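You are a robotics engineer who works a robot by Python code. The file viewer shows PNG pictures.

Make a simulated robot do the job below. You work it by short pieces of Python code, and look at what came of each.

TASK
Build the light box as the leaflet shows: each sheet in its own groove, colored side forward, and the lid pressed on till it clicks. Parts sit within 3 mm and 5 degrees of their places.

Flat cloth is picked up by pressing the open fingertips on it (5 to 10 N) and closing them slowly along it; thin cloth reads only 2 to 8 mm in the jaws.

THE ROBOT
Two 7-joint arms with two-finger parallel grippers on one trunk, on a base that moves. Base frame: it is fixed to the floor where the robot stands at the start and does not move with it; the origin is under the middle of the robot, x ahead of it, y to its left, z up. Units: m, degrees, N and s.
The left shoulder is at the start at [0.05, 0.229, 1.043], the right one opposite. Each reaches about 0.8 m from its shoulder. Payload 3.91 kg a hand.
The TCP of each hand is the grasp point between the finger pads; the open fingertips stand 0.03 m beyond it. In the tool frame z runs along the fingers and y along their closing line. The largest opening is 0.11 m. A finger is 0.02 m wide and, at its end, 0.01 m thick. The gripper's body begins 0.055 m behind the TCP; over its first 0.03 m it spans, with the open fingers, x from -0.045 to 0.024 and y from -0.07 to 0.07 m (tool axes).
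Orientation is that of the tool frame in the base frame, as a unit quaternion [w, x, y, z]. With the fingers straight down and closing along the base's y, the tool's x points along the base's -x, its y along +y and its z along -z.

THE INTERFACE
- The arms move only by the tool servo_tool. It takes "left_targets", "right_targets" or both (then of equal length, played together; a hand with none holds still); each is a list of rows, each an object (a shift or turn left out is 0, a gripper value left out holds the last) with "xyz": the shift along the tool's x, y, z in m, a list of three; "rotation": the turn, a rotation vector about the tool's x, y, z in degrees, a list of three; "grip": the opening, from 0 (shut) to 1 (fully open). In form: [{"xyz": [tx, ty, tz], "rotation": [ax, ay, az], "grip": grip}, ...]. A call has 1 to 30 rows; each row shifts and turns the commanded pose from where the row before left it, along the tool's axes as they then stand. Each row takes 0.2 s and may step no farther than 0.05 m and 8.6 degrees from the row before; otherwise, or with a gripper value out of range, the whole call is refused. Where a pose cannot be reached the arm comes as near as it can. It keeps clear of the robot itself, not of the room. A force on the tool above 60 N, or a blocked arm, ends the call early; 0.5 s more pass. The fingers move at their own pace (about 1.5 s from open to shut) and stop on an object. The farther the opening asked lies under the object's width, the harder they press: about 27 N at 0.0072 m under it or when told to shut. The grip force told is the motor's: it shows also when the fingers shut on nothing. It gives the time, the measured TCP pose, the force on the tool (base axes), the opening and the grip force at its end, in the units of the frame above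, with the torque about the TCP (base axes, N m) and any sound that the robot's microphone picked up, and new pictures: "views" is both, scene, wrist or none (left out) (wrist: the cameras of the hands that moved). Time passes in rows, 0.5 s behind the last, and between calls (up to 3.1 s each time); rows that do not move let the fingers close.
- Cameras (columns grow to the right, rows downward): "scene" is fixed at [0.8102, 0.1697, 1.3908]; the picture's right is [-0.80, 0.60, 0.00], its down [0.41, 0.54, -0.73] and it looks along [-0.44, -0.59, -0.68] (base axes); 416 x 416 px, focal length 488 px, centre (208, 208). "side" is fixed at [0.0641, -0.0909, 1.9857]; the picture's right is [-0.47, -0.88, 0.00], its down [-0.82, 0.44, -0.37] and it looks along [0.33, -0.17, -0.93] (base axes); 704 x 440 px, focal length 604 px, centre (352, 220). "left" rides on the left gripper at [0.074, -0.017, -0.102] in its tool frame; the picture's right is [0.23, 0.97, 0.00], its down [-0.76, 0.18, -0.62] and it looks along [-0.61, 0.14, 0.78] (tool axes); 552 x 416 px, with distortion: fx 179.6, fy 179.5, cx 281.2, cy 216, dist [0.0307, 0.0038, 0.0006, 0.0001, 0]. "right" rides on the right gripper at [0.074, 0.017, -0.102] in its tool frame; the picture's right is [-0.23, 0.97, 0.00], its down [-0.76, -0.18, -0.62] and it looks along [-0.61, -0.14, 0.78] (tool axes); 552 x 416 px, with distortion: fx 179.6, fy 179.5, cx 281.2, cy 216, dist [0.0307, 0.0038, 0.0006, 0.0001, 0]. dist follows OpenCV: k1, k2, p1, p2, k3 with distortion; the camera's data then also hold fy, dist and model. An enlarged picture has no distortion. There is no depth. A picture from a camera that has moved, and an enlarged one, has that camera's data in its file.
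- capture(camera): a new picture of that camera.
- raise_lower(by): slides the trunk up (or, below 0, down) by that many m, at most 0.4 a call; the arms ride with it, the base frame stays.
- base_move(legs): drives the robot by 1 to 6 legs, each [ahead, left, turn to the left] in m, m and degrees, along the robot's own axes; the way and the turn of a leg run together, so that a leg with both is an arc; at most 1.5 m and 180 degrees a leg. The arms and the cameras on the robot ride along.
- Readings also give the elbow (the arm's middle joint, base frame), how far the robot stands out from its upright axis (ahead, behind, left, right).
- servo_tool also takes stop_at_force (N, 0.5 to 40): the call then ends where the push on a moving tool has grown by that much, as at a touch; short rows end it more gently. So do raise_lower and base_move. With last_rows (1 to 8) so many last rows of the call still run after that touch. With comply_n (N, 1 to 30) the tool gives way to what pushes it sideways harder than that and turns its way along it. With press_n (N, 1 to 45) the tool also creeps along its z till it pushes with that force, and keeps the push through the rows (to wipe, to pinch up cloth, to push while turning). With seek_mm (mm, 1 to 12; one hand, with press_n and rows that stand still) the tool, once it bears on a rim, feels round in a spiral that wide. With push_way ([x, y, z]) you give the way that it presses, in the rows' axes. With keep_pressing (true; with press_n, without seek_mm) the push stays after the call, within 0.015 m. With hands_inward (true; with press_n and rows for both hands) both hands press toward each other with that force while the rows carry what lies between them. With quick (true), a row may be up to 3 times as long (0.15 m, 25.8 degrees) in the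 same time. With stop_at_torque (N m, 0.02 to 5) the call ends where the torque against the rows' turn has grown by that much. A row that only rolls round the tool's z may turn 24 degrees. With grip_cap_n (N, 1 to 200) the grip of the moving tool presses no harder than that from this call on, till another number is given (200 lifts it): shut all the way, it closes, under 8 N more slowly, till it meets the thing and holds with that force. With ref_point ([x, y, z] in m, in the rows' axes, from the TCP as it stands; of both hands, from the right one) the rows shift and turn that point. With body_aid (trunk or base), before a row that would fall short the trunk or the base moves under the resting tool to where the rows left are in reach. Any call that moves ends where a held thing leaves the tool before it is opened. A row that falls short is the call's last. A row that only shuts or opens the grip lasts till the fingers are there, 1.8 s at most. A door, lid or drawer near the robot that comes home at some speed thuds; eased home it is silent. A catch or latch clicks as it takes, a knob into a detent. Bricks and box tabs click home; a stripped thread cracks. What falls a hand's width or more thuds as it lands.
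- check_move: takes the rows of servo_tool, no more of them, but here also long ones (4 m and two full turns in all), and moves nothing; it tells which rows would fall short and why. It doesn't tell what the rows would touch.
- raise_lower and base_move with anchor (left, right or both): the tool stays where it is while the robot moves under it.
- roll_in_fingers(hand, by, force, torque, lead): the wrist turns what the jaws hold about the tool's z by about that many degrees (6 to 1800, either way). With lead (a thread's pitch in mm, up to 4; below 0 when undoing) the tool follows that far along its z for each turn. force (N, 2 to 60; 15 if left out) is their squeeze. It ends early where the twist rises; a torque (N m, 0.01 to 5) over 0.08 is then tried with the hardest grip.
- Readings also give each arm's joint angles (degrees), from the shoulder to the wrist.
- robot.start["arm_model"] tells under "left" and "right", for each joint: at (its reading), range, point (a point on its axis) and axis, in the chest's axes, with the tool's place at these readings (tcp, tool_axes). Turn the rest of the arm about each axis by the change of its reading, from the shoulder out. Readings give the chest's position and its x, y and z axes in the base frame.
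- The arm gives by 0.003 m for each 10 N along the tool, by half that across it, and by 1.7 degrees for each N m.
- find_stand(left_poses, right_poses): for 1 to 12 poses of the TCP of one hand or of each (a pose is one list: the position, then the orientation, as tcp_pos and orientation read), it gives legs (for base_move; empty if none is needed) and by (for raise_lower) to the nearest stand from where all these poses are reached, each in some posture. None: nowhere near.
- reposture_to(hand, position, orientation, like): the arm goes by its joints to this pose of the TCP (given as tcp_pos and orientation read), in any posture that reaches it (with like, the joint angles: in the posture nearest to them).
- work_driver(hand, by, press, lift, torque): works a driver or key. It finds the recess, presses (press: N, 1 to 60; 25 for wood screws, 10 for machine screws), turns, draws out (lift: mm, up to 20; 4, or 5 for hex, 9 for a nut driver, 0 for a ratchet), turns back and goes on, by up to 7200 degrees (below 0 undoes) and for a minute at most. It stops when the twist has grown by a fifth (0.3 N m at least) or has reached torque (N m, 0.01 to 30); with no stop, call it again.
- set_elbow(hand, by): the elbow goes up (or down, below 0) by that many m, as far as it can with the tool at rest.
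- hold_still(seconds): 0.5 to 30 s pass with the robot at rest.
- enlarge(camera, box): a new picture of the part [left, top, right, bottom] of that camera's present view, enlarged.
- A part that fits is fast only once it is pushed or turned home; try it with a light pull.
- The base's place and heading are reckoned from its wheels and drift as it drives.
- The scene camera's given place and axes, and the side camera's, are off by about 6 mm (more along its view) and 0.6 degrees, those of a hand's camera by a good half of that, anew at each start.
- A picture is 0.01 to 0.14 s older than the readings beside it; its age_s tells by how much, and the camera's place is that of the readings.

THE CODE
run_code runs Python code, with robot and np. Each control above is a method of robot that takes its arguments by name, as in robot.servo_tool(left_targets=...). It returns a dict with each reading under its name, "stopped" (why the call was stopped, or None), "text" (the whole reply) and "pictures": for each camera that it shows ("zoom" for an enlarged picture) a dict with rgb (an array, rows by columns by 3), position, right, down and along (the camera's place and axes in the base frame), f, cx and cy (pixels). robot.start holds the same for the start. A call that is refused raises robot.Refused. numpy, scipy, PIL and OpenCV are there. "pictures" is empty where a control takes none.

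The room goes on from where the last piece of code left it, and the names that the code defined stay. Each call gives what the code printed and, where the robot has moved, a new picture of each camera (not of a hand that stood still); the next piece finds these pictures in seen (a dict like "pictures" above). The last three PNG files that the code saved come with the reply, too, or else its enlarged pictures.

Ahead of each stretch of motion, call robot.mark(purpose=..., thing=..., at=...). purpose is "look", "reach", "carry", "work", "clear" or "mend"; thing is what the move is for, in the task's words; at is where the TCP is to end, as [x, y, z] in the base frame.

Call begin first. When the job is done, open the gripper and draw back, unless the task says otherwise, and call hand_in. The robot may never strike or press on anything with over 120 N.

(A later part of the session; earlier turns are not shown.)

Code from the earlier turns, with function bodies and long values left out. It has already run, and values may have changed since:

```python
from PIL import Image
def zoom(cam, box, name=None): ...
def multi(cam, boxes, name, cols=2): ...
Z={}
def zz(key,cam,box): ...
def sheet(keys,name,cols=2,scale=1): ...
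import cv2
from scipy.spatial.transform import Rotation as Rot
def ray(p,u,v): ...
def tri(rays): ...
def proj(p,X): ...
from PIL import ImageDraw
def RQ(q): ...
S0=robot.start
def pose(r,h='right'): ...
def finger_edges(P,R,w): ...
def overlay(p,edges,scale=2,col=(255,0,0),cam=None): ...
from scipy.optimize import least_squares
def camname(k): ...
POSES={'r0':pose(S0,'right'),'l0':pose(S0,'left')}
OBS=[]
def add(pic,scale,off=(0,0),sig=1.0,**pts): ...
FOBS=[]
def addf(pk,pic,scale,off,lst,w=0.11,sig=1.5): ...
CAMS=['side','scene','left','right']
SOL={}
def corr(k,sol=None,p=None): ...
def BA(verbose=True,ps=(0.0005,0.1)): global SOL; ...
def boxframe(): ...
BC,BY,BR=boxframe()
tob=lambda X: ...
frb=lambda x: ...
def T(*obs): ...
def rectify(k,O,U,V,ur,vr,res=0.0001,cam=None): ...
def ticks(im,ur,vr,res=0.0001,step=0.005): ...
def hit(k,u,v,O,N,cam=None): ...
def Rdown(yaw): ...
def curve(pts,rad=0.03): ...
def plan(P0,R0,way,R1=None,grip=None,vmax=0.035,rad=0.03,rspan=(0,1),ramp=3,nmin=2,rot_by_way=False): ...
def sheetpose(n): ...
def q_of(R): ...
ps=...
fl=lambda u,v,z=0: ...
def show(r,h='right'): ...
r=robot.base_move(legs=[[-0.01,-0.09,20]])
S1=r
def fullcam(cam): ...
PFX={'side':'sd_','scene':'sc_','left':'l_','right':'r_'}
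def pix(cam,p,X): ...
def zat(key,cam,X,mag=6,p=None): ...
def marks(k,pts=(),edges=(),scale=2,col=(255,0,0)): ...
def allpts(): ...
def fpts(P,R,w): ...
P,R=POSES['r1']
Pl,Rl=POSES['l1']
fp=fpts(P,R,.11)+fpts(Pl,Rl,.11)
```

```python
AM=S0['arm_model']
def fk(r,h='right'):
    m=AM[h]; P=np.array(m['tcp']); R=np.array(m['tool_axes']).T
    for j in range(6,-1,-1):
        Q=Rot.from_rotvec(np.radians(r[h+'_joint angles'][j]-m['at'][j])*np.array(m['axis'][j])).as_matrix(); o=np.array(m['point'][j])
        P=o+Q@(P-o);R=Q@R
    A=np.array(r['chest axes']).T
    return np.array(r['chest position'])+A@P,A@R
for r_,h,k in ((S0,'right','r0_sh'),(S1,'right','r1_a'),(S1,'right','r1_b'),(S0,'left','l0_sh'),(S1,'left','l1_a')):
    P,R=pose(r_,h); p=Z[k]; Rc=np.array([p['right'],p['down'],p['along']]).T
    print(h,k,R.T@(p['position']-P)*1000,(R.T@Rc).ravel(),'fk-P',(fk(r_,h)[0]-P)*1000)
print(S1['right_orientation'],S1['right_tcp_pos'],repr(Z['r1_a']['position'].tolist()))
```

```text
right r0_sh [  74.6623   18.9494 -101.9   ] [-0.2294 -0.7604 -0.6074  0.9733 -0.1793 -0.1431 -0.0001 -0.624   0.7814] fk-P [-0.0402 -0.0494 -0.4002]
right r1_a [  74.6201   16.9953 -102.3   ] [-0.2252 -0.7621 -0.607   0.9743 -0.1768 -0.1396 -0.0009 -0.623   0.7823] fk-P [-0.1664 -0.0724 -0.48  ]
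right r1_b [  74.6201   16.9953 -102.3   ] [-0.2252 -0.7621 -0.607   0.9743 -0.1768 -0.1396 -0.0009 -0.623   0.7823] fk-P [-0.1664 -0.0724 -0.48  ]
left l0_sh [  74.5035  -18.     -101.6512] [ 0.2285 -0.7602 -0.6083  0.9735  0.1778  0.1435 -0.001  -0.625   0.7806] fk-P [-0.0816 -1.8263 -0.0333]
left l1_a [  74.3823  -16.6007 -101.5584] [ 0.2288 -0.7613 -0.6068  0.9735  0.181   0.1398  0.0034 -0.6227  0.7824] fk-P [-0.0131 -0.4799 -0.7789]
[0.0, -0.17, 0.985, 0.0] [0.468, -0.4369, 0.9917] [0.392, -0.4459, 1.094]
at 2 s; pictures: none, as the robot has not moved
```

```python
add('r1_a',1.5,sig=1.5,O_TR=(56,68),O_TL=(578,223),B_TR=(102,428),B_TL=(525,529),Y_TR=(625,568),O_BL=(608,160),B_BL=(562,418))
add('r1_b',1.5,(828,0),sig=1.5,P_TR=(973,90),Y_TL=(1280,533),RBO=(1388,600),RBI=(1410,603))
add('r1_c',1.5,(0,625),sig=1.5,LFO=(480,1193),D_FL=(567,653),D_BL=(328,965))
add('l1_a',1.5,(828,625),sig=1.5,RFO=(973,696),RFI=(1008,717),RBO=(966,944),RBI=(997,959),LFI=(1482,1008),LFO=(1505,1022),Y_TL=(878,842))
addf('r1','sc_1a',2,(0,0),[(-1,-1,358,507),(1,-1,448,449)]); addf('r1','sc_1b',2,(832,0),[(-1,1,1192,514)]); addf('l1','sc_1c',2,(0,832),[(-1,-1,340,1385)])
add('sd_C',2,C_TL=(460,654),C_TR=(1188,414),C_BL=(398,859)); add('sc_C',2,(832,832),C_TR=(1096,957),C_TL=(1373,1294))
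def BA(verbose=True,ps=(0.0005,0.1)):
    global SOL,BC,BY,BR
    names=sorted({o[0] for o in OBS}); names=[n for n in names if len({o[1].split('_')[0] for o in OBS if o[0]==n})>1]
    init={'cam_'+c:SOL.get('cam_'+c,np.zeros(6)) for c in CAMS}
    used={o[1].split('_')[0] for o in OBS}|{o[0] for o in FOBS}
    for pk in POSES:
        if pk in used: init['pose_'+pk]=SOL.get('pose_'+pk,np.zeros(6)); init['tcp_'+pk]=SOL.get('tcp_'+pk,np.zeros(6))
    init['fing']=SOL['fing']; init['drift']=SOL.get('drift',np.zeros(3))
    for n in names: init[n]=tri([ray(corr(o[1]),o[2],o[3]) for o in OBS if o[0]==n])[0]
    keys=list(init); idx=np.cumsum([0]+[len(init[k]) for k in keys])
    un=lambda x:{k:x[idx[i]:idx[i+1]] for i,k in enumerate(keys)}
    pics={o[1] for o in OBS}|{o[2] for o in FOBS}
    sg6=np.array([ps[0]]*3+[np.radians(ps[1])]*3)
    def res(x,lab=False):
        s=un(x); C={k:corr(k,s) for k in pics}; r=[];L=[]
        TP={pk:(POSES[pk][0]+s['tcp_'+pk][:3],Rot.from_rotvec(s['tcp_'+pk][3:]).as_matrix()@POSES[pk][1]) for pk in POSES if pk in used}
        for n,k,u,v,sg in OBS:
            if n in s: r+=list((proj(C[k],s[n])-[u,v])/sg); L+=[(n,k)]*2
        for pk,(sx,sy,w),k,u,v,sg in FOBS:
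            P,R=TP[pk]; f=s['fing']
            r+=list((proj(C[k],P+R@np.array([sx*f[0],sy*(w/2+f[1]),f[2]]))-[u,v])/sg); L+=[('fing',k,sx,sy)]*2
        for c in CAMS:
            m=1 if c[0]=='s' else 0.6
            r+=list(s['cam_'+c]/(m*np.array([.004,.004,.007,.007,.007,.007]))); L+=[c]*6
        rel={'l':[],'r':[]}
        for pk in TP:
            d=np.zeros(6)
            if pk in('r0','l0'): a=s['drift'];P=POSES[pk][0]; d=np.array([a[0]-a[2]*P[1],a[1]+a[2]*P[0],0,0,0,a[2]])
            r+=list((s['pose_'+pk]-d)/sg6)+list((s['tcp_'+pk]-d)/sg6); L+=[pk]*12
            ks=sorted(k for k in pics if k.split('_')[0]==pk)
            if ks:
                c=C[ks[0]];P,R=TP[pk]; rel[pk[0]].append(np.r_[R.T@(c['position']-P),Rot.from_matrix(R.T@np.array([c['right'],c['down'],c['along']]).T).as_rotvec()])
        for v in rel.values():
            v=np.array(v); e=((v-v.mean(0))/[5e-5,5e-5,5e-5,2e-4,2e-4,2e-4]).ravel(); r+=list(e); L+=['rigid']*len(e)
        r+=list(s['drift']/[.003,.003,.005])+list((s['fing']-[0.01,0.0005,0.03])/[.0005,.0007,.0005]); L+=['f']*6
        for grp in (['RBO','RBI','RFO','RFI','LBO','LBI','LFO','LFI'],[n for n in names if n[1:3]=='_T' and n[0]!='D'],[n for n in names if n[1:]=='_BL' and n[0]!='D'],[n for n in names if n[:2]=='D_']):
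            z=np.array([s[n][2] for n in grp if n in s]); r+=list((z-z.mean())/0.0002); L+=['lvl']*len(z)
        return (np.array(r),L,rel) if lab else np.array(r)
    x0=np.concatenate([init[k] for k in keys])
    o=least_squares(res,x0,x_scale=0.001,max_nfev=12)
    SOL=un(o.x); r,L,rel=res(o.x,True); cov=np.linalg.inv(o.jac.T@o.jac); sd=un(np.sqrt(np.diag(cov)))
    SOL['rel_r']=np.mean(rel['r'],0)
    print('rms',np.sqrt(np.mean(r**2)),[(l,round(v,1)) for l,v in zip(L,r) if abs(v)>2.2])
    BC,BY,BR=boxframe(); print('box',BC,np.degrees(BY),sd['RFI']*1000)
    if verbose:
        for k in keys:
            if k[0].islower(): print(k,SOL[k],np.round(sd[k]*1000,1))
BA()
for n in 'YBPOGC': print(n,sheetpose(n))
c,SY,_,_=sheetpose('Y')
CP=POSES['r1'][0]+SOL['tcp_r1'][:3]; CR=Rot.from_rotvec(SOL['tcp_r1'][3:]).as_matrix()@POSES['r1'][1]; print(CP,CR,np.degrees(np.arctan2(-CR[0,1],CR[1,1])))
CR=Rot.from_euler('z',19.7,degrees=True).as_matrix()@np.diag([-1.,1,-1])
rows=plan(CP,CR,[[c[0],c[1],0.92],[c[0],c[1],0.855]],Rdown(SY),grip=0.22,vmax=0.035,rad=[(0.12,0.05)],rspan=(0,0.92))
print(len(rows)); print(robot.check_move(right_targets=rows)['text'])
```

```text
rms 0.4697654326926086 []
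box [ 0.5806 -0.204   0.8216] -5.869060361052919 [0.4867 0.4939 0.7119]
cam_side [-0.0003  0.0046 -0.0019  0.     -0.0022  0.002 ] [2.1 1.8 1.6 1.5 1.6 1.4]
cam_scene [ 0.0043  0.0079  0.0017  0.0056 -0.0063 -0.0039] [1.1 0.9 1.2 1.1 1.5 1.2]
cam_left [ 0.0019  0.0006  0.0042  0.0016 -0.0058 -0.0027] [0.5 0.6 0.7 1.9 1.6 1.5]
cam_right [ 0.0013  0.0025 -0.002  -0.0009  0.0017 -0.0033] [0.6 0.7 0.7 2.  1.8 1.6]
pose_r0 [-0.0012  0.0006  0.0001  0.0003 -0.0002 -0.0009] [0.5 0.6 0.4 1.3 1.4 1.6]
tcp_r0 [-0.0014  0.0013 -0.0001 -0.0002 -0.0008 -0.0034] [0.5 0.6 0.4 1.3 1.4 1.6]
pose_l0 [-0.0005  0.0008  0.0001 -0.0024  0.0003 -0.002 ] [0.6 0.5 0.4 1.3 1.4 1.8]
tcp_l0 [-0.0004  0.0001  0.0003  0.0007 -0.0007 -0.0017] [0.5 0.5 0.3 1.3 1.5 1.6]
pose_r1 [-0.0001  0.0002  0.     -0.0005  0.0001 -0.0005] [0.4 0.4 0.4 1.3 1.4 1.4]
tcp_r1 [-0.     -0.0006  0.0001 -0.0002  0.0008  0.0013] [0.4 0.4 0.3 1.3 1.4 1.3]
pose_l1 [ 0.0001 -0.     -0.0002  0.0012  0.0001 -0.0003] [0.4 0.4 0.4 1.3 1.4 1.4]
tcp_l1 [ 0.0001  0.0002 -0.0003 -0.0009  0.0003  0.0003] [0.4 0.4 0.4 1.4 1.4 1.3]
fing [0.0097 0.0008 0.0299] [0.1 0.1 0.5]
drift [-0.0003  0.0014 -0.002 ] [0.6 0.8 1.3]
Y (array([ 0.5937, -0.3918,  0.8043]), np.float64(-0.16158796211082752), np.float64(0.002754002070074315), np.float64(0.13812014561781563))
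B (array([ 0.5652, -0.5647,  0.8043]), np.float64(-0.16158796211082752), np.float64(-0.00325036512920916), np.float64(0.13812014561781563))
P (array([ 0.4894, -0.375 ,  0.8043]), np.float64(-0.16158796211082752), np.float64(-0.003577394889985732), np.float64(0.13812014561781563))
O (array([ 0.4616, -0.5479,  0.8043]), np.float64(-0.16158796211082752), np.float64(-0.0033058676423778025), np.float64(0.13812014561781563))
G (array([ 0.3853, -0.3582,  0.8043]), np.float64(-0.16158796211082752), np.float64(-0.0027652096331664574), np.float64(0.13812014561781563))
C (array([ 0.3581, -0.5312,  0.8043]), np.float64(-0.16158796211082752), np.float64(0.0033415694442765595), np.float64(0.13812014561781563))
[ 0.468  -0.4375  0.9918] [[-0.9417 -0.3364 -0.0008]
 [-0.3364  0.9417 -0.0002]
 [ 0.0009  0.0001 -1.    ]] 19.66071353916468
11
every row is in reach
at 2 s; pictures: scene, side
```

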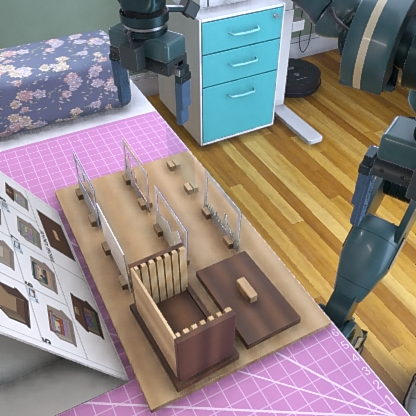

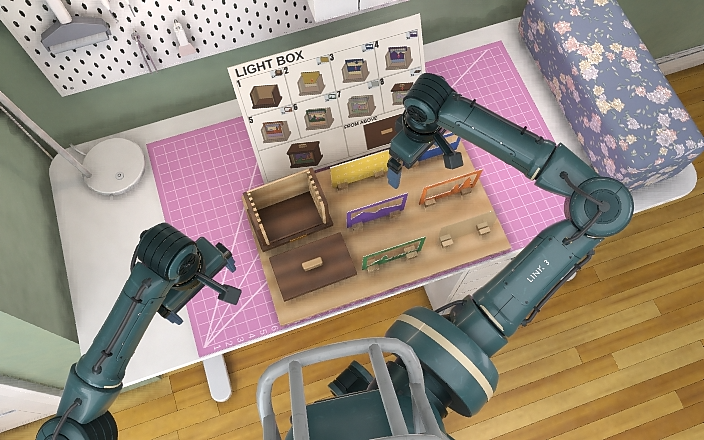

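```python
def run(rows,**kw):
    global CP,CR,last
    last=robot.servo_tool(right_targets=rows,**kw)
    for x in rows:
        CP=CP+CR@np.array(x.get('xyz',[0,0,0])); CR=CR@Rot.from_rotvec(np.radians(x.get('rotation',[0,0,0]))).as_matrix()
    show(last); P,R=pose(last); print('  meas-cmd mm',(P-CP)*1000,'deg',np.degrees(Rot.from_matrix(R@CR.T).as_rotvec()))
    if last['stopped']: CP,CR=P,R
    return last
robot.mark(purpose='reach',thing='yellow sheet',at=[c[0],c[1],0.825])
run(rows)
POSES['r2']=pose(last); P,R=POSES['r2']; w2=last['right_gripper_width']
zat('sc_2a','scene',P+R@[0,0,.035]); zat('sd_2a','side',P+R@[0,0,.035])
zat('r2_a','right',SOL['Y_TR']+[-.02,0,-.01],3); zat('r2_b','right',P+R@[0,0.01,.04],3); zat('r2_c','right',SOL['P_TL']+[0,-.03,0],3); zat('r2_d','right',SOL['P_TR'],3)
fp=fpts(P,R,w2)
sheet([marks(k,fp+allpts(),scale=1.5) for k in ['r2_a','r2_b','r2_c','r2_d']],'a.png')
sheet([marks(k,fp) for k in ['sc_2a','sd_2a']],'b.png',cols=1)
```

```text
t 4.2 stop None P [ 0.5943 -0.3913  0.8544] rot vs box [-0.16 -0.01 -3.62] F [-0.4, 0.1, -0.5] T [0.0, 0.0, -0.02] w 0.0249 0.1
  J [-42.8, 118.4, 22.4, 86.0, 113.6, -69.3, -53.5] elbow [0.3327, -0.5042, 1.1439] chest [0.0062, -0.0921, 1.0429] [0.0052, -0.0911, 19.7] {"right joints allow a turn about the tool's z of": [250.0, -120.0]}
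  meas-cmd mm [ 0.6065  0.5008 -0.6   ] deg [-0.1616  0.0131 -0.2353]
at 4 s; pictures: scene, right, side, a.png, b.png
```

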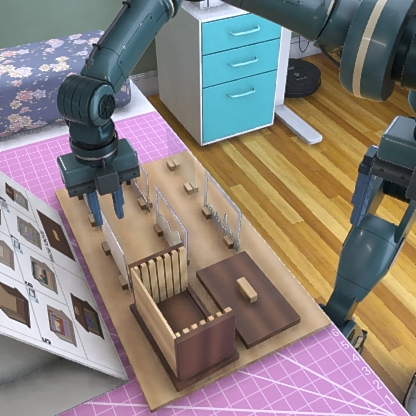

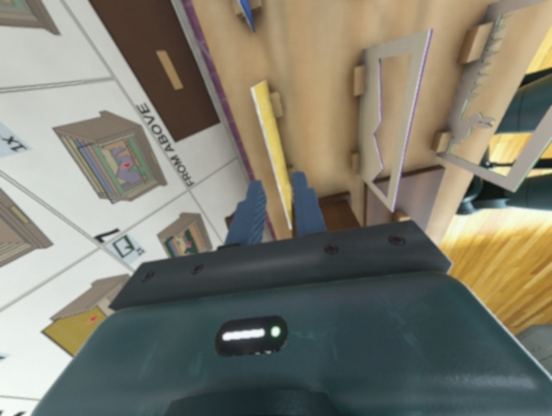

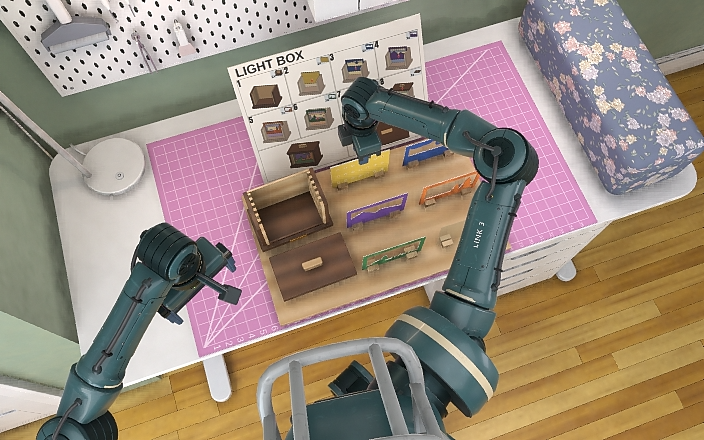

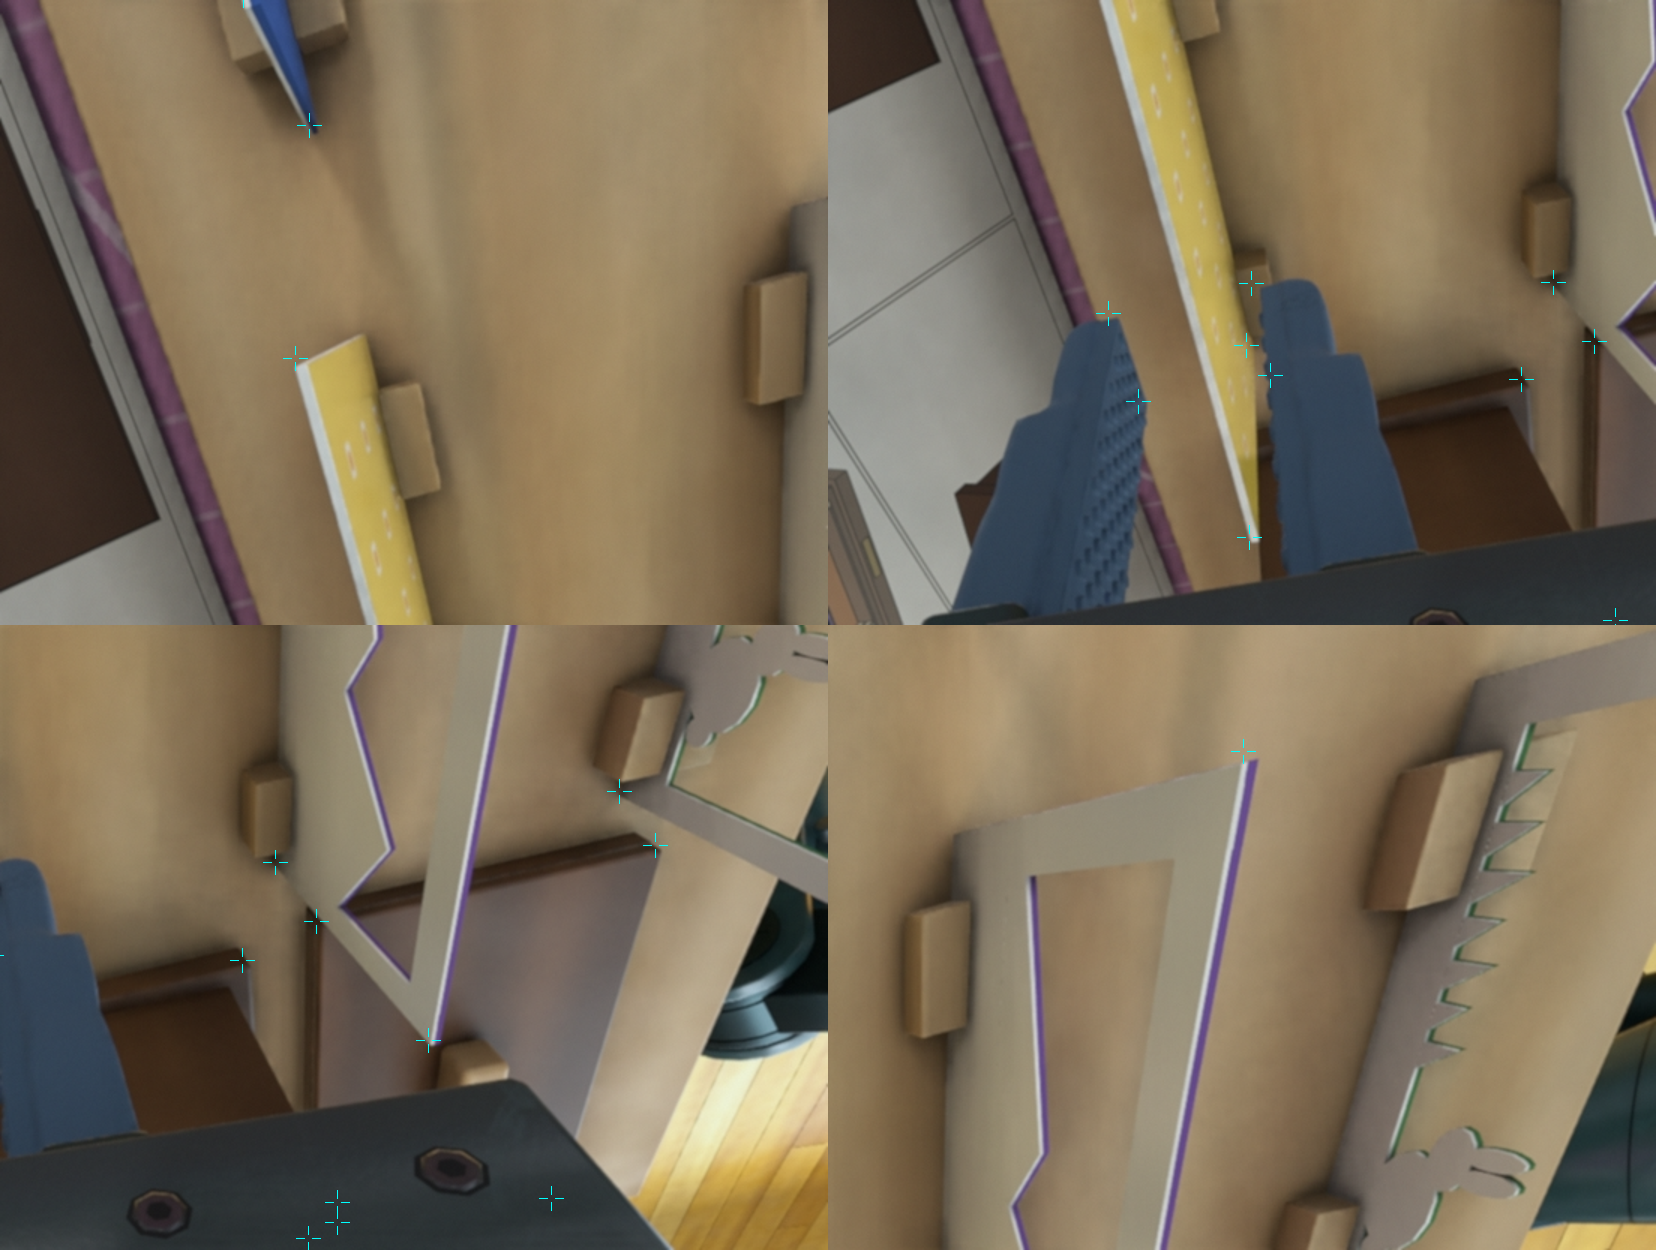

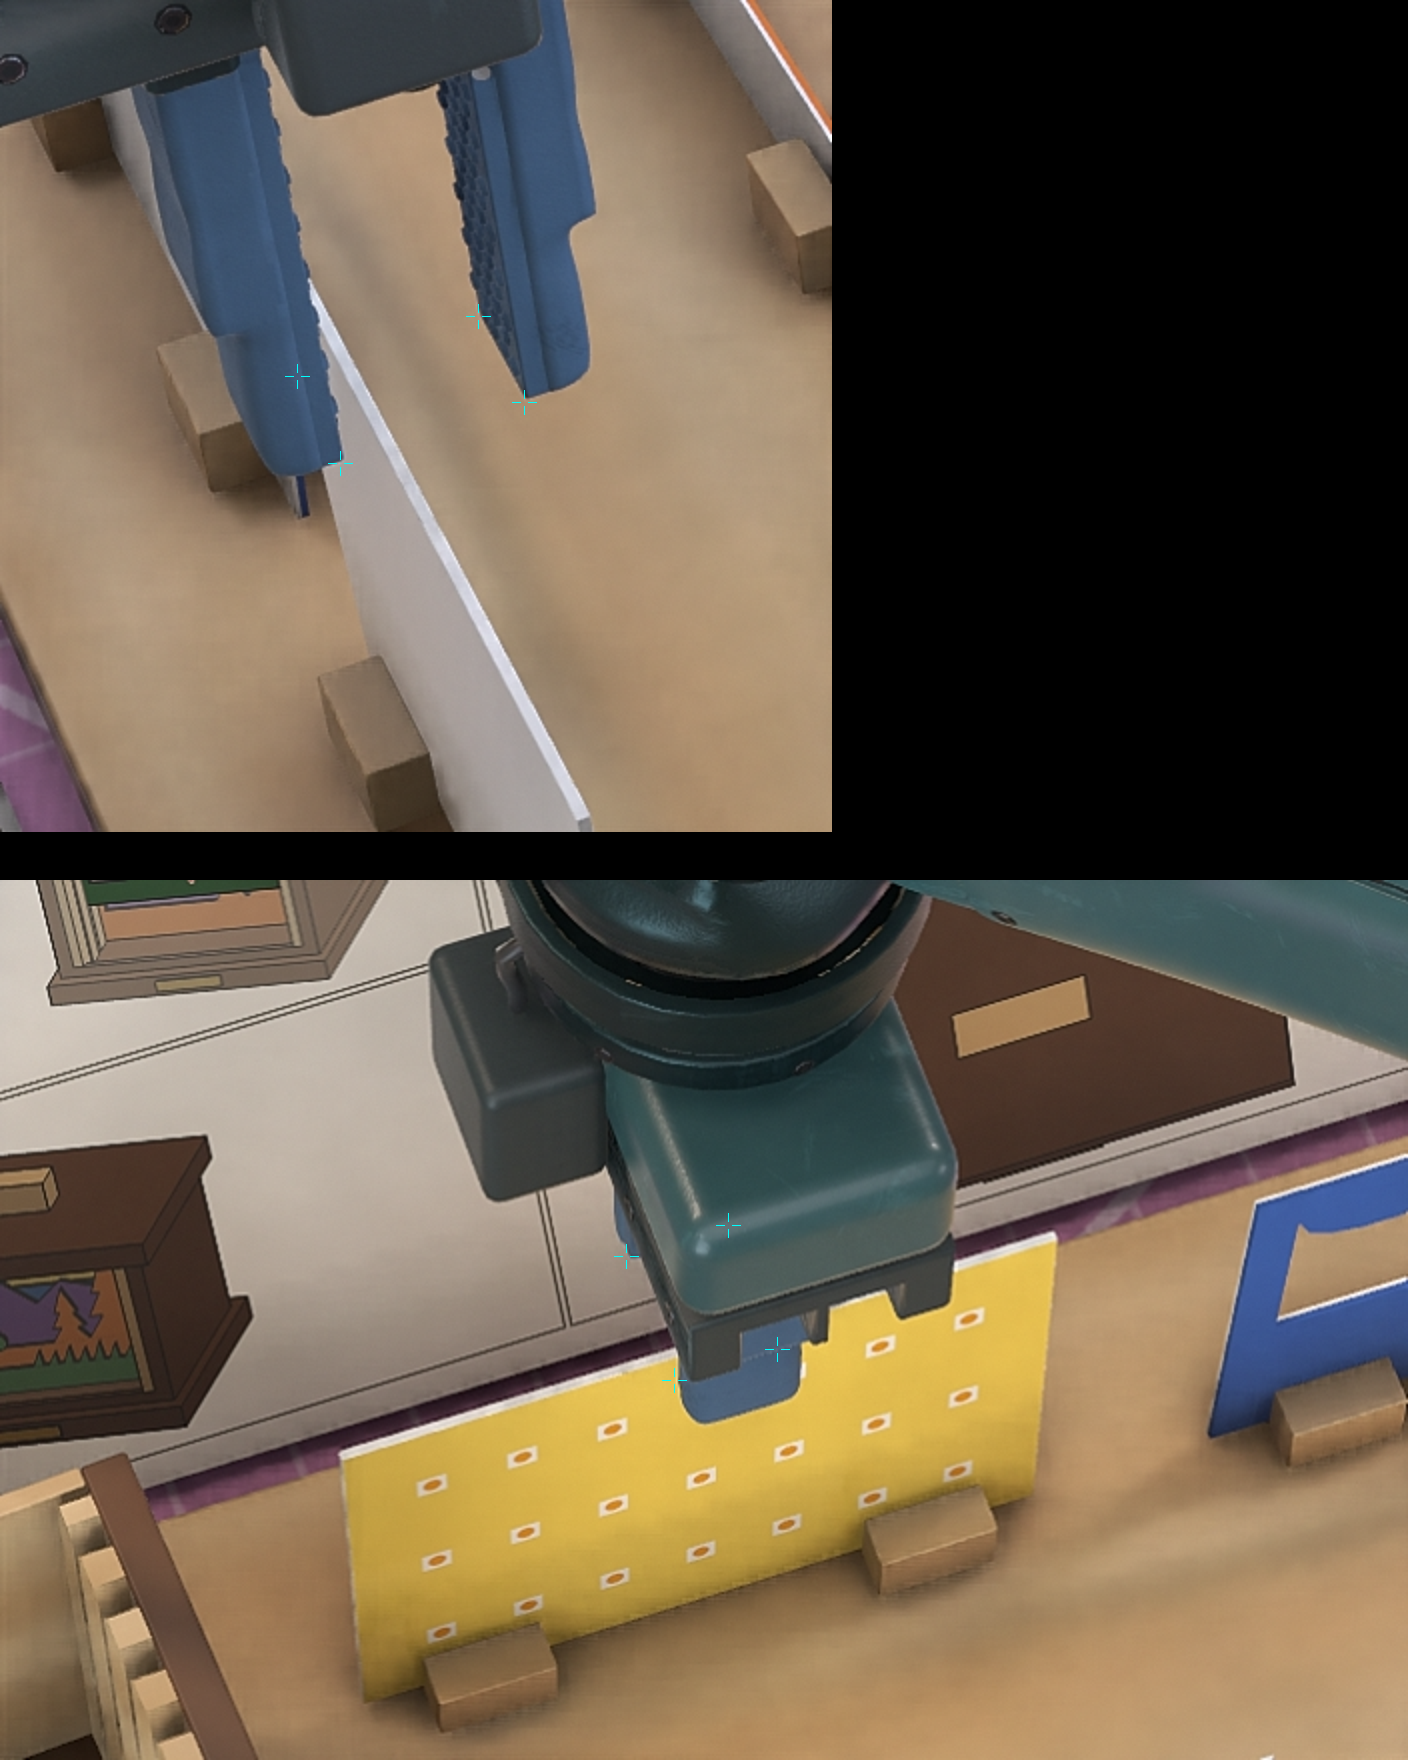

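```python
add('r2_a',1.5,sig=1.2,Y_TR=(301,364),B_BL=(313,131))
add('r2_b',1.5,(828,0),sig=1.2,Y_TL=(1255,542))
add('r2_c',1.5,(0,625),sig=1.2,P_TL=(434,1045),D_FR=(662,850))
add('r2_d',1.5,(828,625),sig=1.2,P_TR=(1249,761))
addf('r2','r2_b',1.5,(828,0),[(1,-1,1117,318),(1,1,1259,288),(-1,-1,1146,405)],w=0.0246,sig=1.2)
addf('r2','sc_2a',2,(0,0),[(-1,-1,343,459),(-1,1,527,399)],w=0.0246,sig=1.2)
BA()
def tcp(pk): return POSES[pk][0]+SOL['tcp_'+pk][:3],Rot.from_rotvec(SOL['tcp_'+pk][3:]).as_matrix()@POSES[pk][1]
c,SY,_,_=sheetpose('Y'); P,R=tcp('r2'); print(c,np.degrees(SY),P,CP,'sheet in tool',R.T@(c-P)*1000,np.degrees(Rot.from_matrix(R@Rdown(SY).T).as_rotvec()))
print('fk',fk(last)[0])
```

```text
rms 0.4735964333027021 []
box [ 0.5806 -0.2037  0.8217] -5.842940231474892 [0.3702 0.3797 0.6393]
cam_side [-0.0004  0.0046 -0.002  -0.     -0.0022  0.0016] [2.  1.8 1.5 1.4 1.5 1.3]
cam_scene [ 0.0046  0.0081  0.0017  0.0057 -0.0066 -0.0044] [1.1 0.9 1.  1.1 1.3 1.1]
cam_left [ 0.002   0.0006  0.0041  0.0016 -0.0056 -0.0028] [0.5 0.6 0.7 1.9 1.6 1.5]
cam_right [ 0.001   0.0022 -0.002  -0.001   0.0016 -0.0033] [0.5 0.6 0.6 1.7 1.6 1.4]
pose_r0 [-0.0008  0.0009  0.0002  0.0007 -0.0004 -0.0003] [0.5 0.5 0.3 1.2 1.3 1.4]
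tcp_r0 [-0.0013  0.0013 -0.0002 -0.0003 -0.0006 -0.0032] [0.5 0.5 0.3 1.2 1.3 1.4]
pose_l0 [-0.0005  0.0009  0.0001 -0.0025  0.0004 -0.0018] [0.6 0.5 0.4 1.3 1.4 1.7]
tcp_l0 [-0.0004  0.0003  0.0003  0.0006 -0.0006 -0.0014] [0.5 0.4 0.3 1.3 1.5 1.6]
pose_r1 [ 0.      0.0006  0.0001  0.0001 -0.0003  0.    ] [0.4 0.4 0.3 1.2 1.3 1.2]
tcp_r1 [-0.     -0.0006  0.     -0.0001  0.0007  0.0014] [0.3 0.3 0.3 1.2 1.3 1.2]
pose_l1 [ 0.0001  0.     -0.0001  0.0013  0.0001 -0.0001] [0.4 0.4 0.4 1.3 1.4 1.4]
tcp_l1 [ 0.      0.0004 -0.0003 -0.0008  0.0003  0.0005] [0.4 0.4 0.4 1.3 1.4 1.3]
pose_r2 [ 0.0004 -0.0005 -0.0002 -0.0008 -0.0008 -0.0007] [0.4 0.4 0.3 1.3 1.3 1.3]
tcp_r2 [-0.0005 -0.      0.0002  0.      0.0005  0.0003] [0.3 0.3 0.3 1.4 1.3 1.2]
fing [0.0097 0.0009 0.0299] [0.1 0.1 0.5]
drift [-0.0004  0.0014 -0.0016] [0.6 0.7 1.3]
[ 0.5938 -0.3916  0.8043] -9.216364232864779 [ 0.5938 -0.3913  0.8546] [ 0.5937 -0.3918  0.855 ] sheet in tool [ 0.1538 -0.0143 50.2599] [-0.1613  0.04   -0.259 ]
fk [ 0.5929 -0.3915  0.8538]
at 4 s; pictures: none, as the robot has not moved
```

```python
ZG=0.8253
run(plan(CP,CR,[[c[0],c[1],ZG]],Rdown(SY),vmax=0.012,ramp=2)+[{'grip':0.0}])
P,R=pose(last)
zat('sc_3a','scene',P+R@[0,0,.045]); zat('r3_a','right',P+R@[0.03,0,.03],2.5)
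sheet([marks('sc_3a',fpts(P,R,0.002)),marks('r3_a',scale=1.5)],'a.png')
```

```text
t 6.1 stop None P [ 0.5952 -0.3906  0.8252] rot vs box [-0.09  0.24 -3.17] F [-0.6, 0.8, -0.2] T [0.01, 0.03, -0.01] w 0.0009 27.1
  J [-47.6, 118.8, 22.9, 85.2, 113.5, -65.2, -54.0] elbow [0.3418, -0.5008, 1.1338] chest [0.0061, -0.0921, 1.0429] [0.0052, -0.0911, 19.7] {"right joints allow a turn about the tool's z of": [250.0, -120.0]}
  meas-cmd mm [ 1.4416  1.0205 -0.1   ] deg [-0.0613  0.249   0.2075]
at 6 s; pictures: scene, right, side, a.png
```

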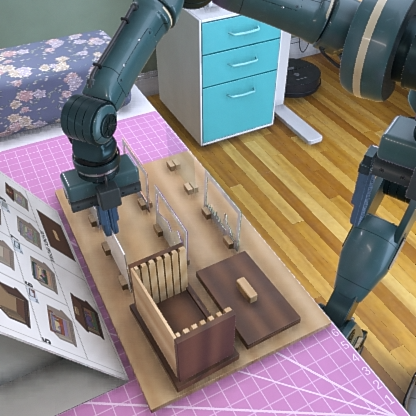

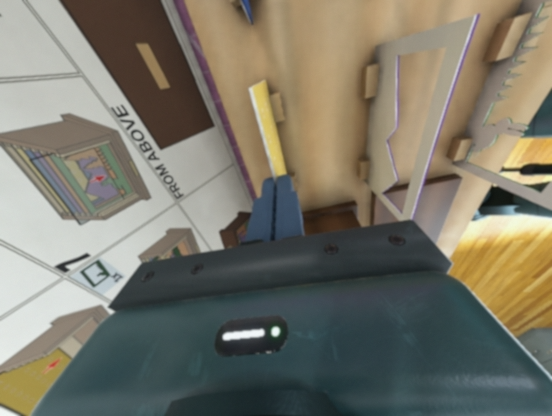

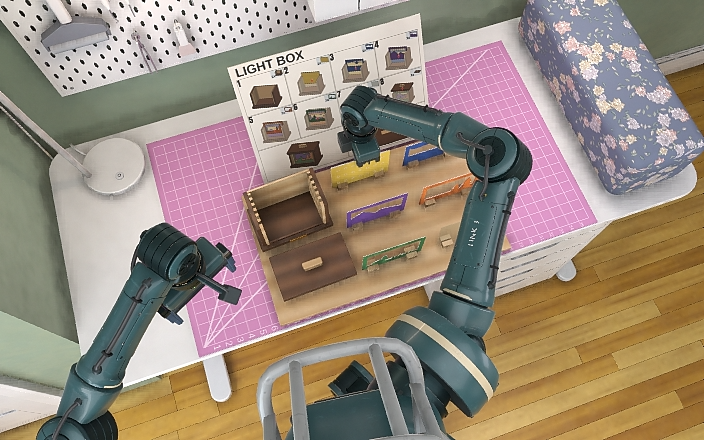

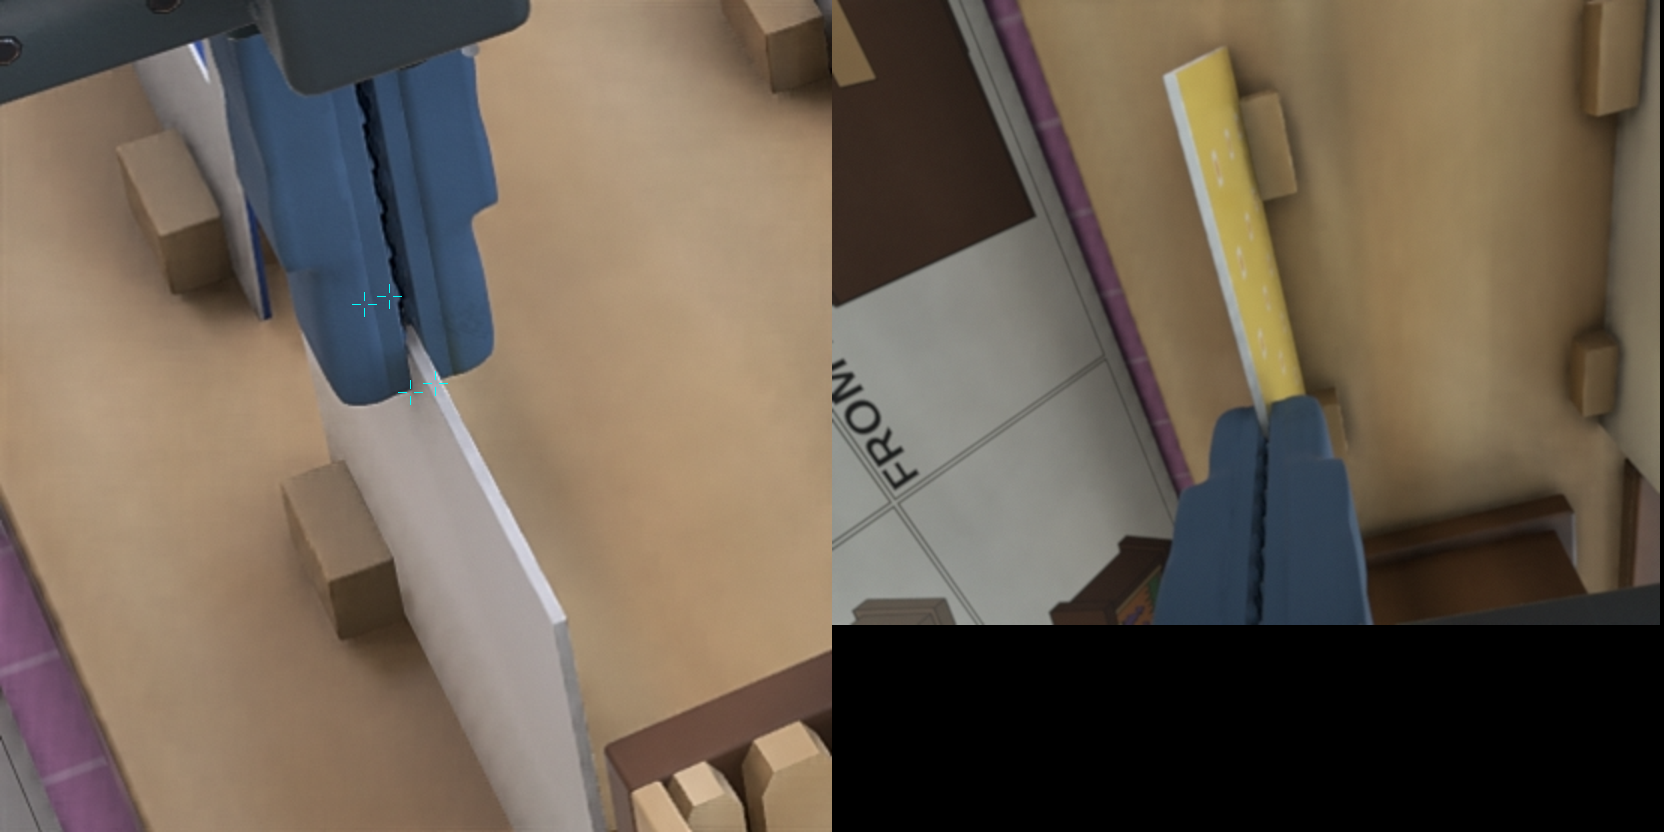

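```python
print('fk',fk(last)[0])
def camtcp(p):
    c=corr('r_',p=p); Rc=np.array([c['right'],c['down'],c['along']]).T; rel=SOL['rel_r']; R=Rc@Rot.from_rotvec(rel[3:]).as_matrix().T
    return c['position']-R@rel[:3],R
print('cam',camtcp(Z['r3_a'])[0],camtcp(Z['r2_a'])[0])
GU=[.0325,.0195,.0065,-.0065,-.0195,-.0325]
HANG=0.121
def carry(i,hover=0.006,off=(0,0)):
    g=frb([GU[i]+off[0],off[1],HANG+hover]); zt=BC[2]+HANG+0.028
    robot.mark(purpose='carry',thing=NAMES[i],at=list(frb([GU[i],0,0.031])))
    return run(plan(CP,CR,[[CP[0],CP[1],zt],[g[0],g[1],zt],g],Rdown(BY),vmax=0.032,rad=[(0.04,0.04),(0.05,0.018)],rspan=(0.35,0.9),ramp=4))
NAMES=['yellow sheet','blue sheet','purple sheet','orange sheet','green sheet','clear sheet']
carry(0)
def boxedges():
    E=[]
    for s in(1,-1):
        E+=[(frb([-.0457,s*.0705,0]),frb([.0457,s*.0705,0]))]
        for g in GU:
            for d in(-.0032,.0032): E.append((frb([g+d,s*.0645,0]),frb([g+d,s*.0705,0])))
    return E
def heldpts(P,R): return [P+R@np.array([x,0,z]) for x in(-.069,.069) for z in (HANG,HANG-.1)]
def look(tag,i):
    P,R=pose(last); POSES['r'+tag]=(P,R); hp=heldpts(P,R)
    zat('sc_%sL'%tag,'scene',frb([GU[i],.069,0.01])); zat('sc_%sR'%tag,'scene',frb([GU[i],-.069,0.01]))
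    zat('sd_%s'%tag,'side',frb([GU[i],0,0.02])); zat('r%s_a'%tag,'right',frb([GU[i],-.069,0]),5)
    print('fk',fk(last)[0],'cam',camtcp(Z['r%s_a'%tag])[0],'cmd',CP)
    sheet([marks(k,hp) for k in ['sc_%sL'%tag,'sc_%sR'%tag]],'a.png')
    sheet([marks('sd_%s'%tag,hp)],'b.png',cols=1)
    sheet([marks('r%s_a'%tag,hp,boxedges())],'c.png',cols=1)
look('4',0)
```

```text
fk [ 0.5949 -0.3911  0.8253]
cam [ 0.5963 -0.3908  0.826 ] [ 0.5934 -0.3908  0.8548]
t 9.6 stop None P [ 0.6131 -0.207   0.9494] rot vs box [ 0.09 -0.08  0.25] F [-0.2, -0.4, -0.6] T [0.04, -0.02, 0.04] w 0.0009 27.2
  J [-49.4, 142.0, 39.3, 78.6, 125.6, -76.8, -42.5] elbow [0.3808, -0.3909, 1.1958] chest [0.0062, -0.0921, 1.0431] [0.0052, -0.0911, 19.7] {"right joints allow a turn about the tool's z of": [210.0, -130.0]}
  meas-cmd mm [0.2025 0.0296 0.7486] deg [ 0.0768 -0.085   0.2516]
fk [ 0.6123 -0.2075  0.9489] cam [ 0.6154 -0.2076  0.9495] cmd [ 0.6129 -0.207   0.9487]
at 10 s; pictures: scene, right, side, a.png, b.png, c.png
```

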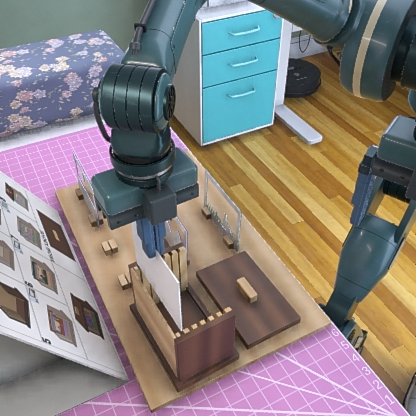

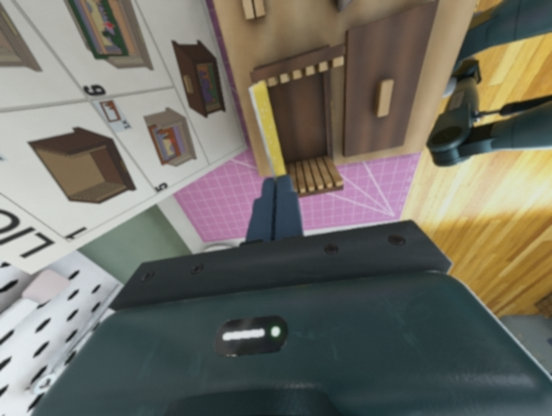

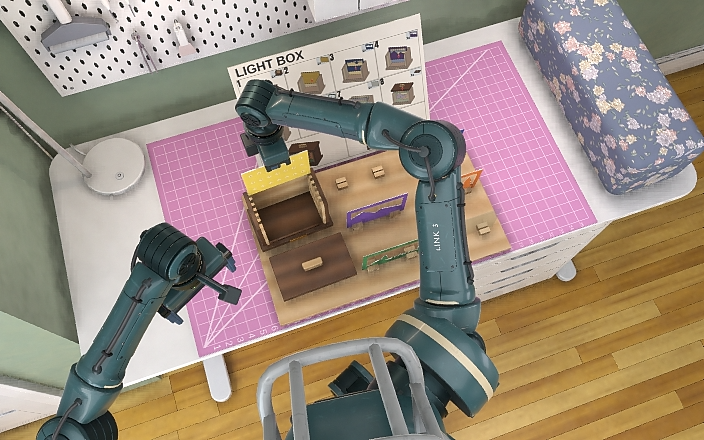

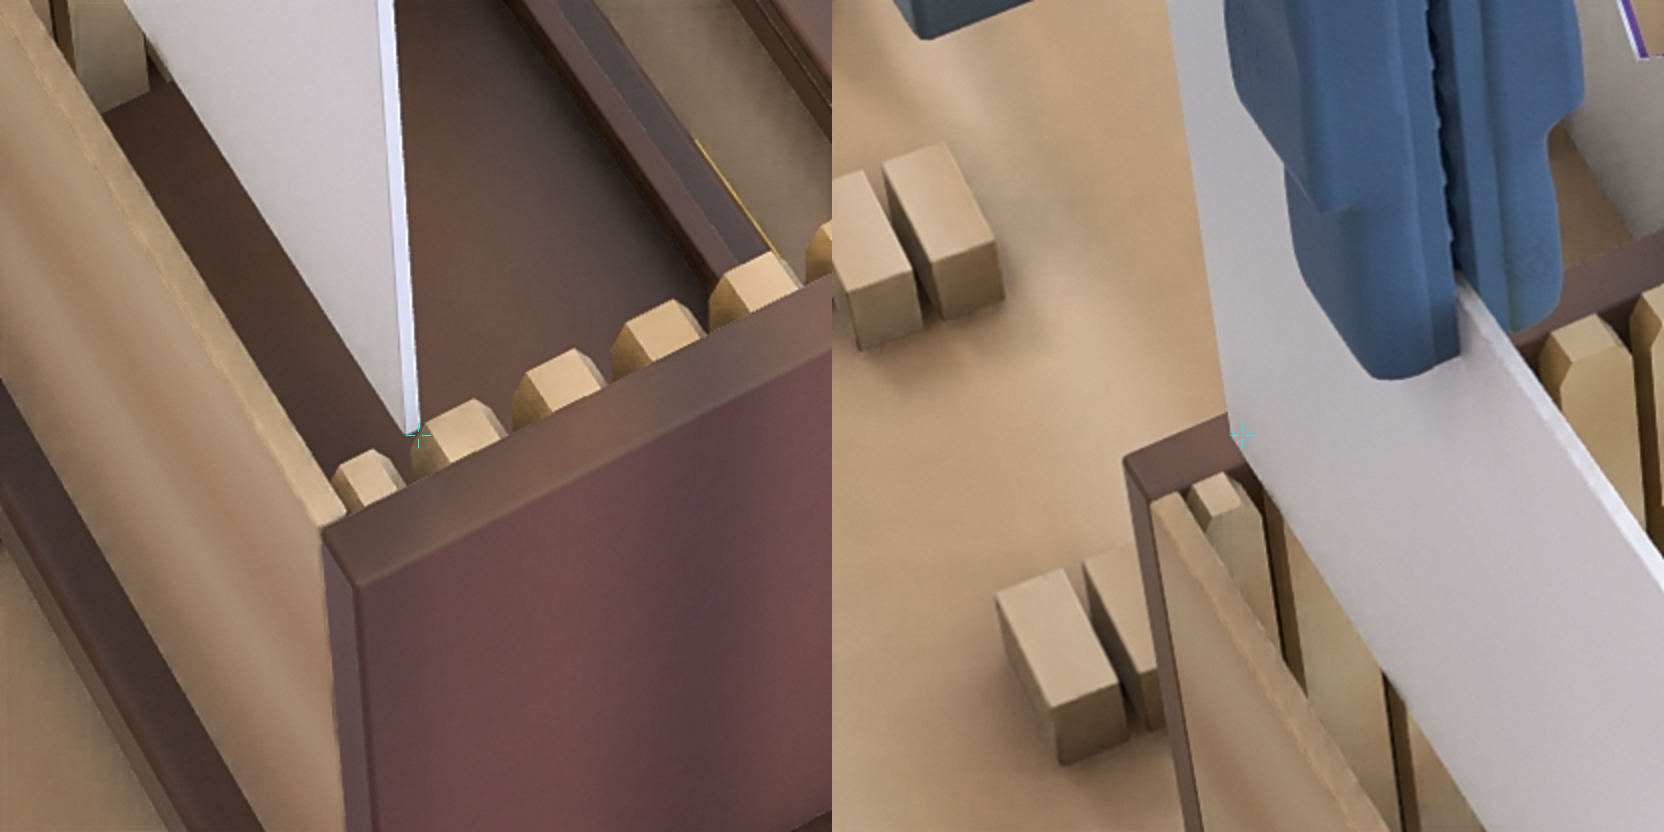

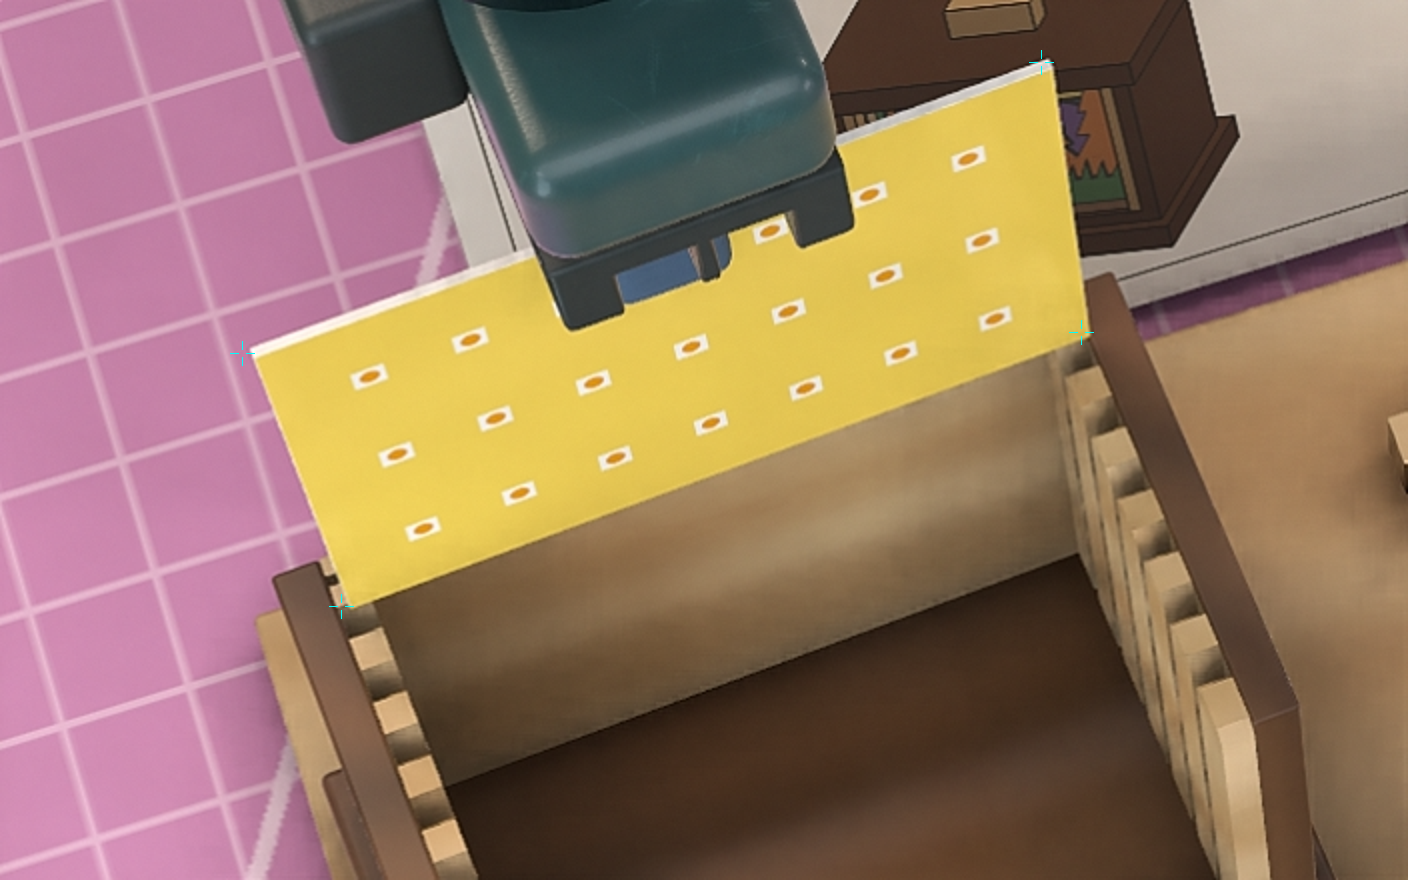

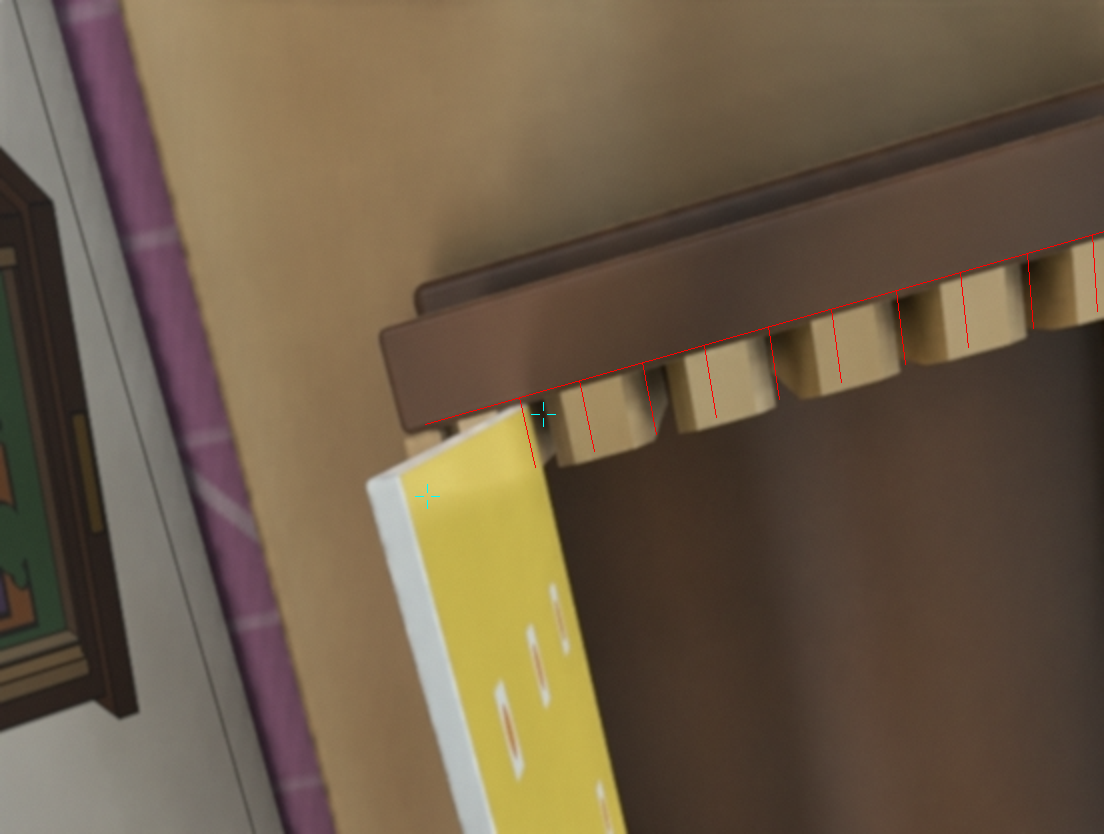

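```python
def fitheld(i,obs,th=0.0018):
    # obs: (pic, 'BL'/'BR'/'TL'/'TR', face -1 front / 0 / +1 back, u, v) at scale 2 ; pose of the bottom edge's middle in the box frame
    def pt(x,cn,face):
        return frb(x[:3]+Rot.from_rotvec(x[3:]).apply([face*th/2,.06905*(1 if cn[1]=='L' else -1),0.0999*(cn[0]=='T')]))
    def res(x): return np.concatenate([proj(corr(k),pt(x,cn,f))-[u/2,v/2] for k,cn,f,u,v in obs]+[x[3:]/0.02])
    o=least_squares(res,[GU[i],0,.006,0,0,0],x_scale=.001); x=o.x
    print('off groove mm',(x[:3]-[GU[i],0,0])*1000,'rot deg',np.degrees(x[3:]),'res',np.round(o.fun[:-3],1))
    return x
x=fitheld(0,[('sd_4','TL',-1,251,356),('sd_4','TR',-1,1053,68),('sd_4','BL',-1,350,609),('sd_4','BR',-1,1090,336),('sc_4L','BL',1,406,436),('sc_4L','BL',-1,420,430),('sc_4R','BR',1,399,435)])
```

```text
off groove mm [ 0.4999 -0.9191  6.2006] rot deg [ 0.1091 -0.105   0.1471] res [ 0.5  0.5 -1.  -0.3 -0.  -0.  -0.   0.2 -0.5 -0.1 -0.3 -0.6  0.6  0.5]
at 10 s; pictures: none, as the robot has not moved
```

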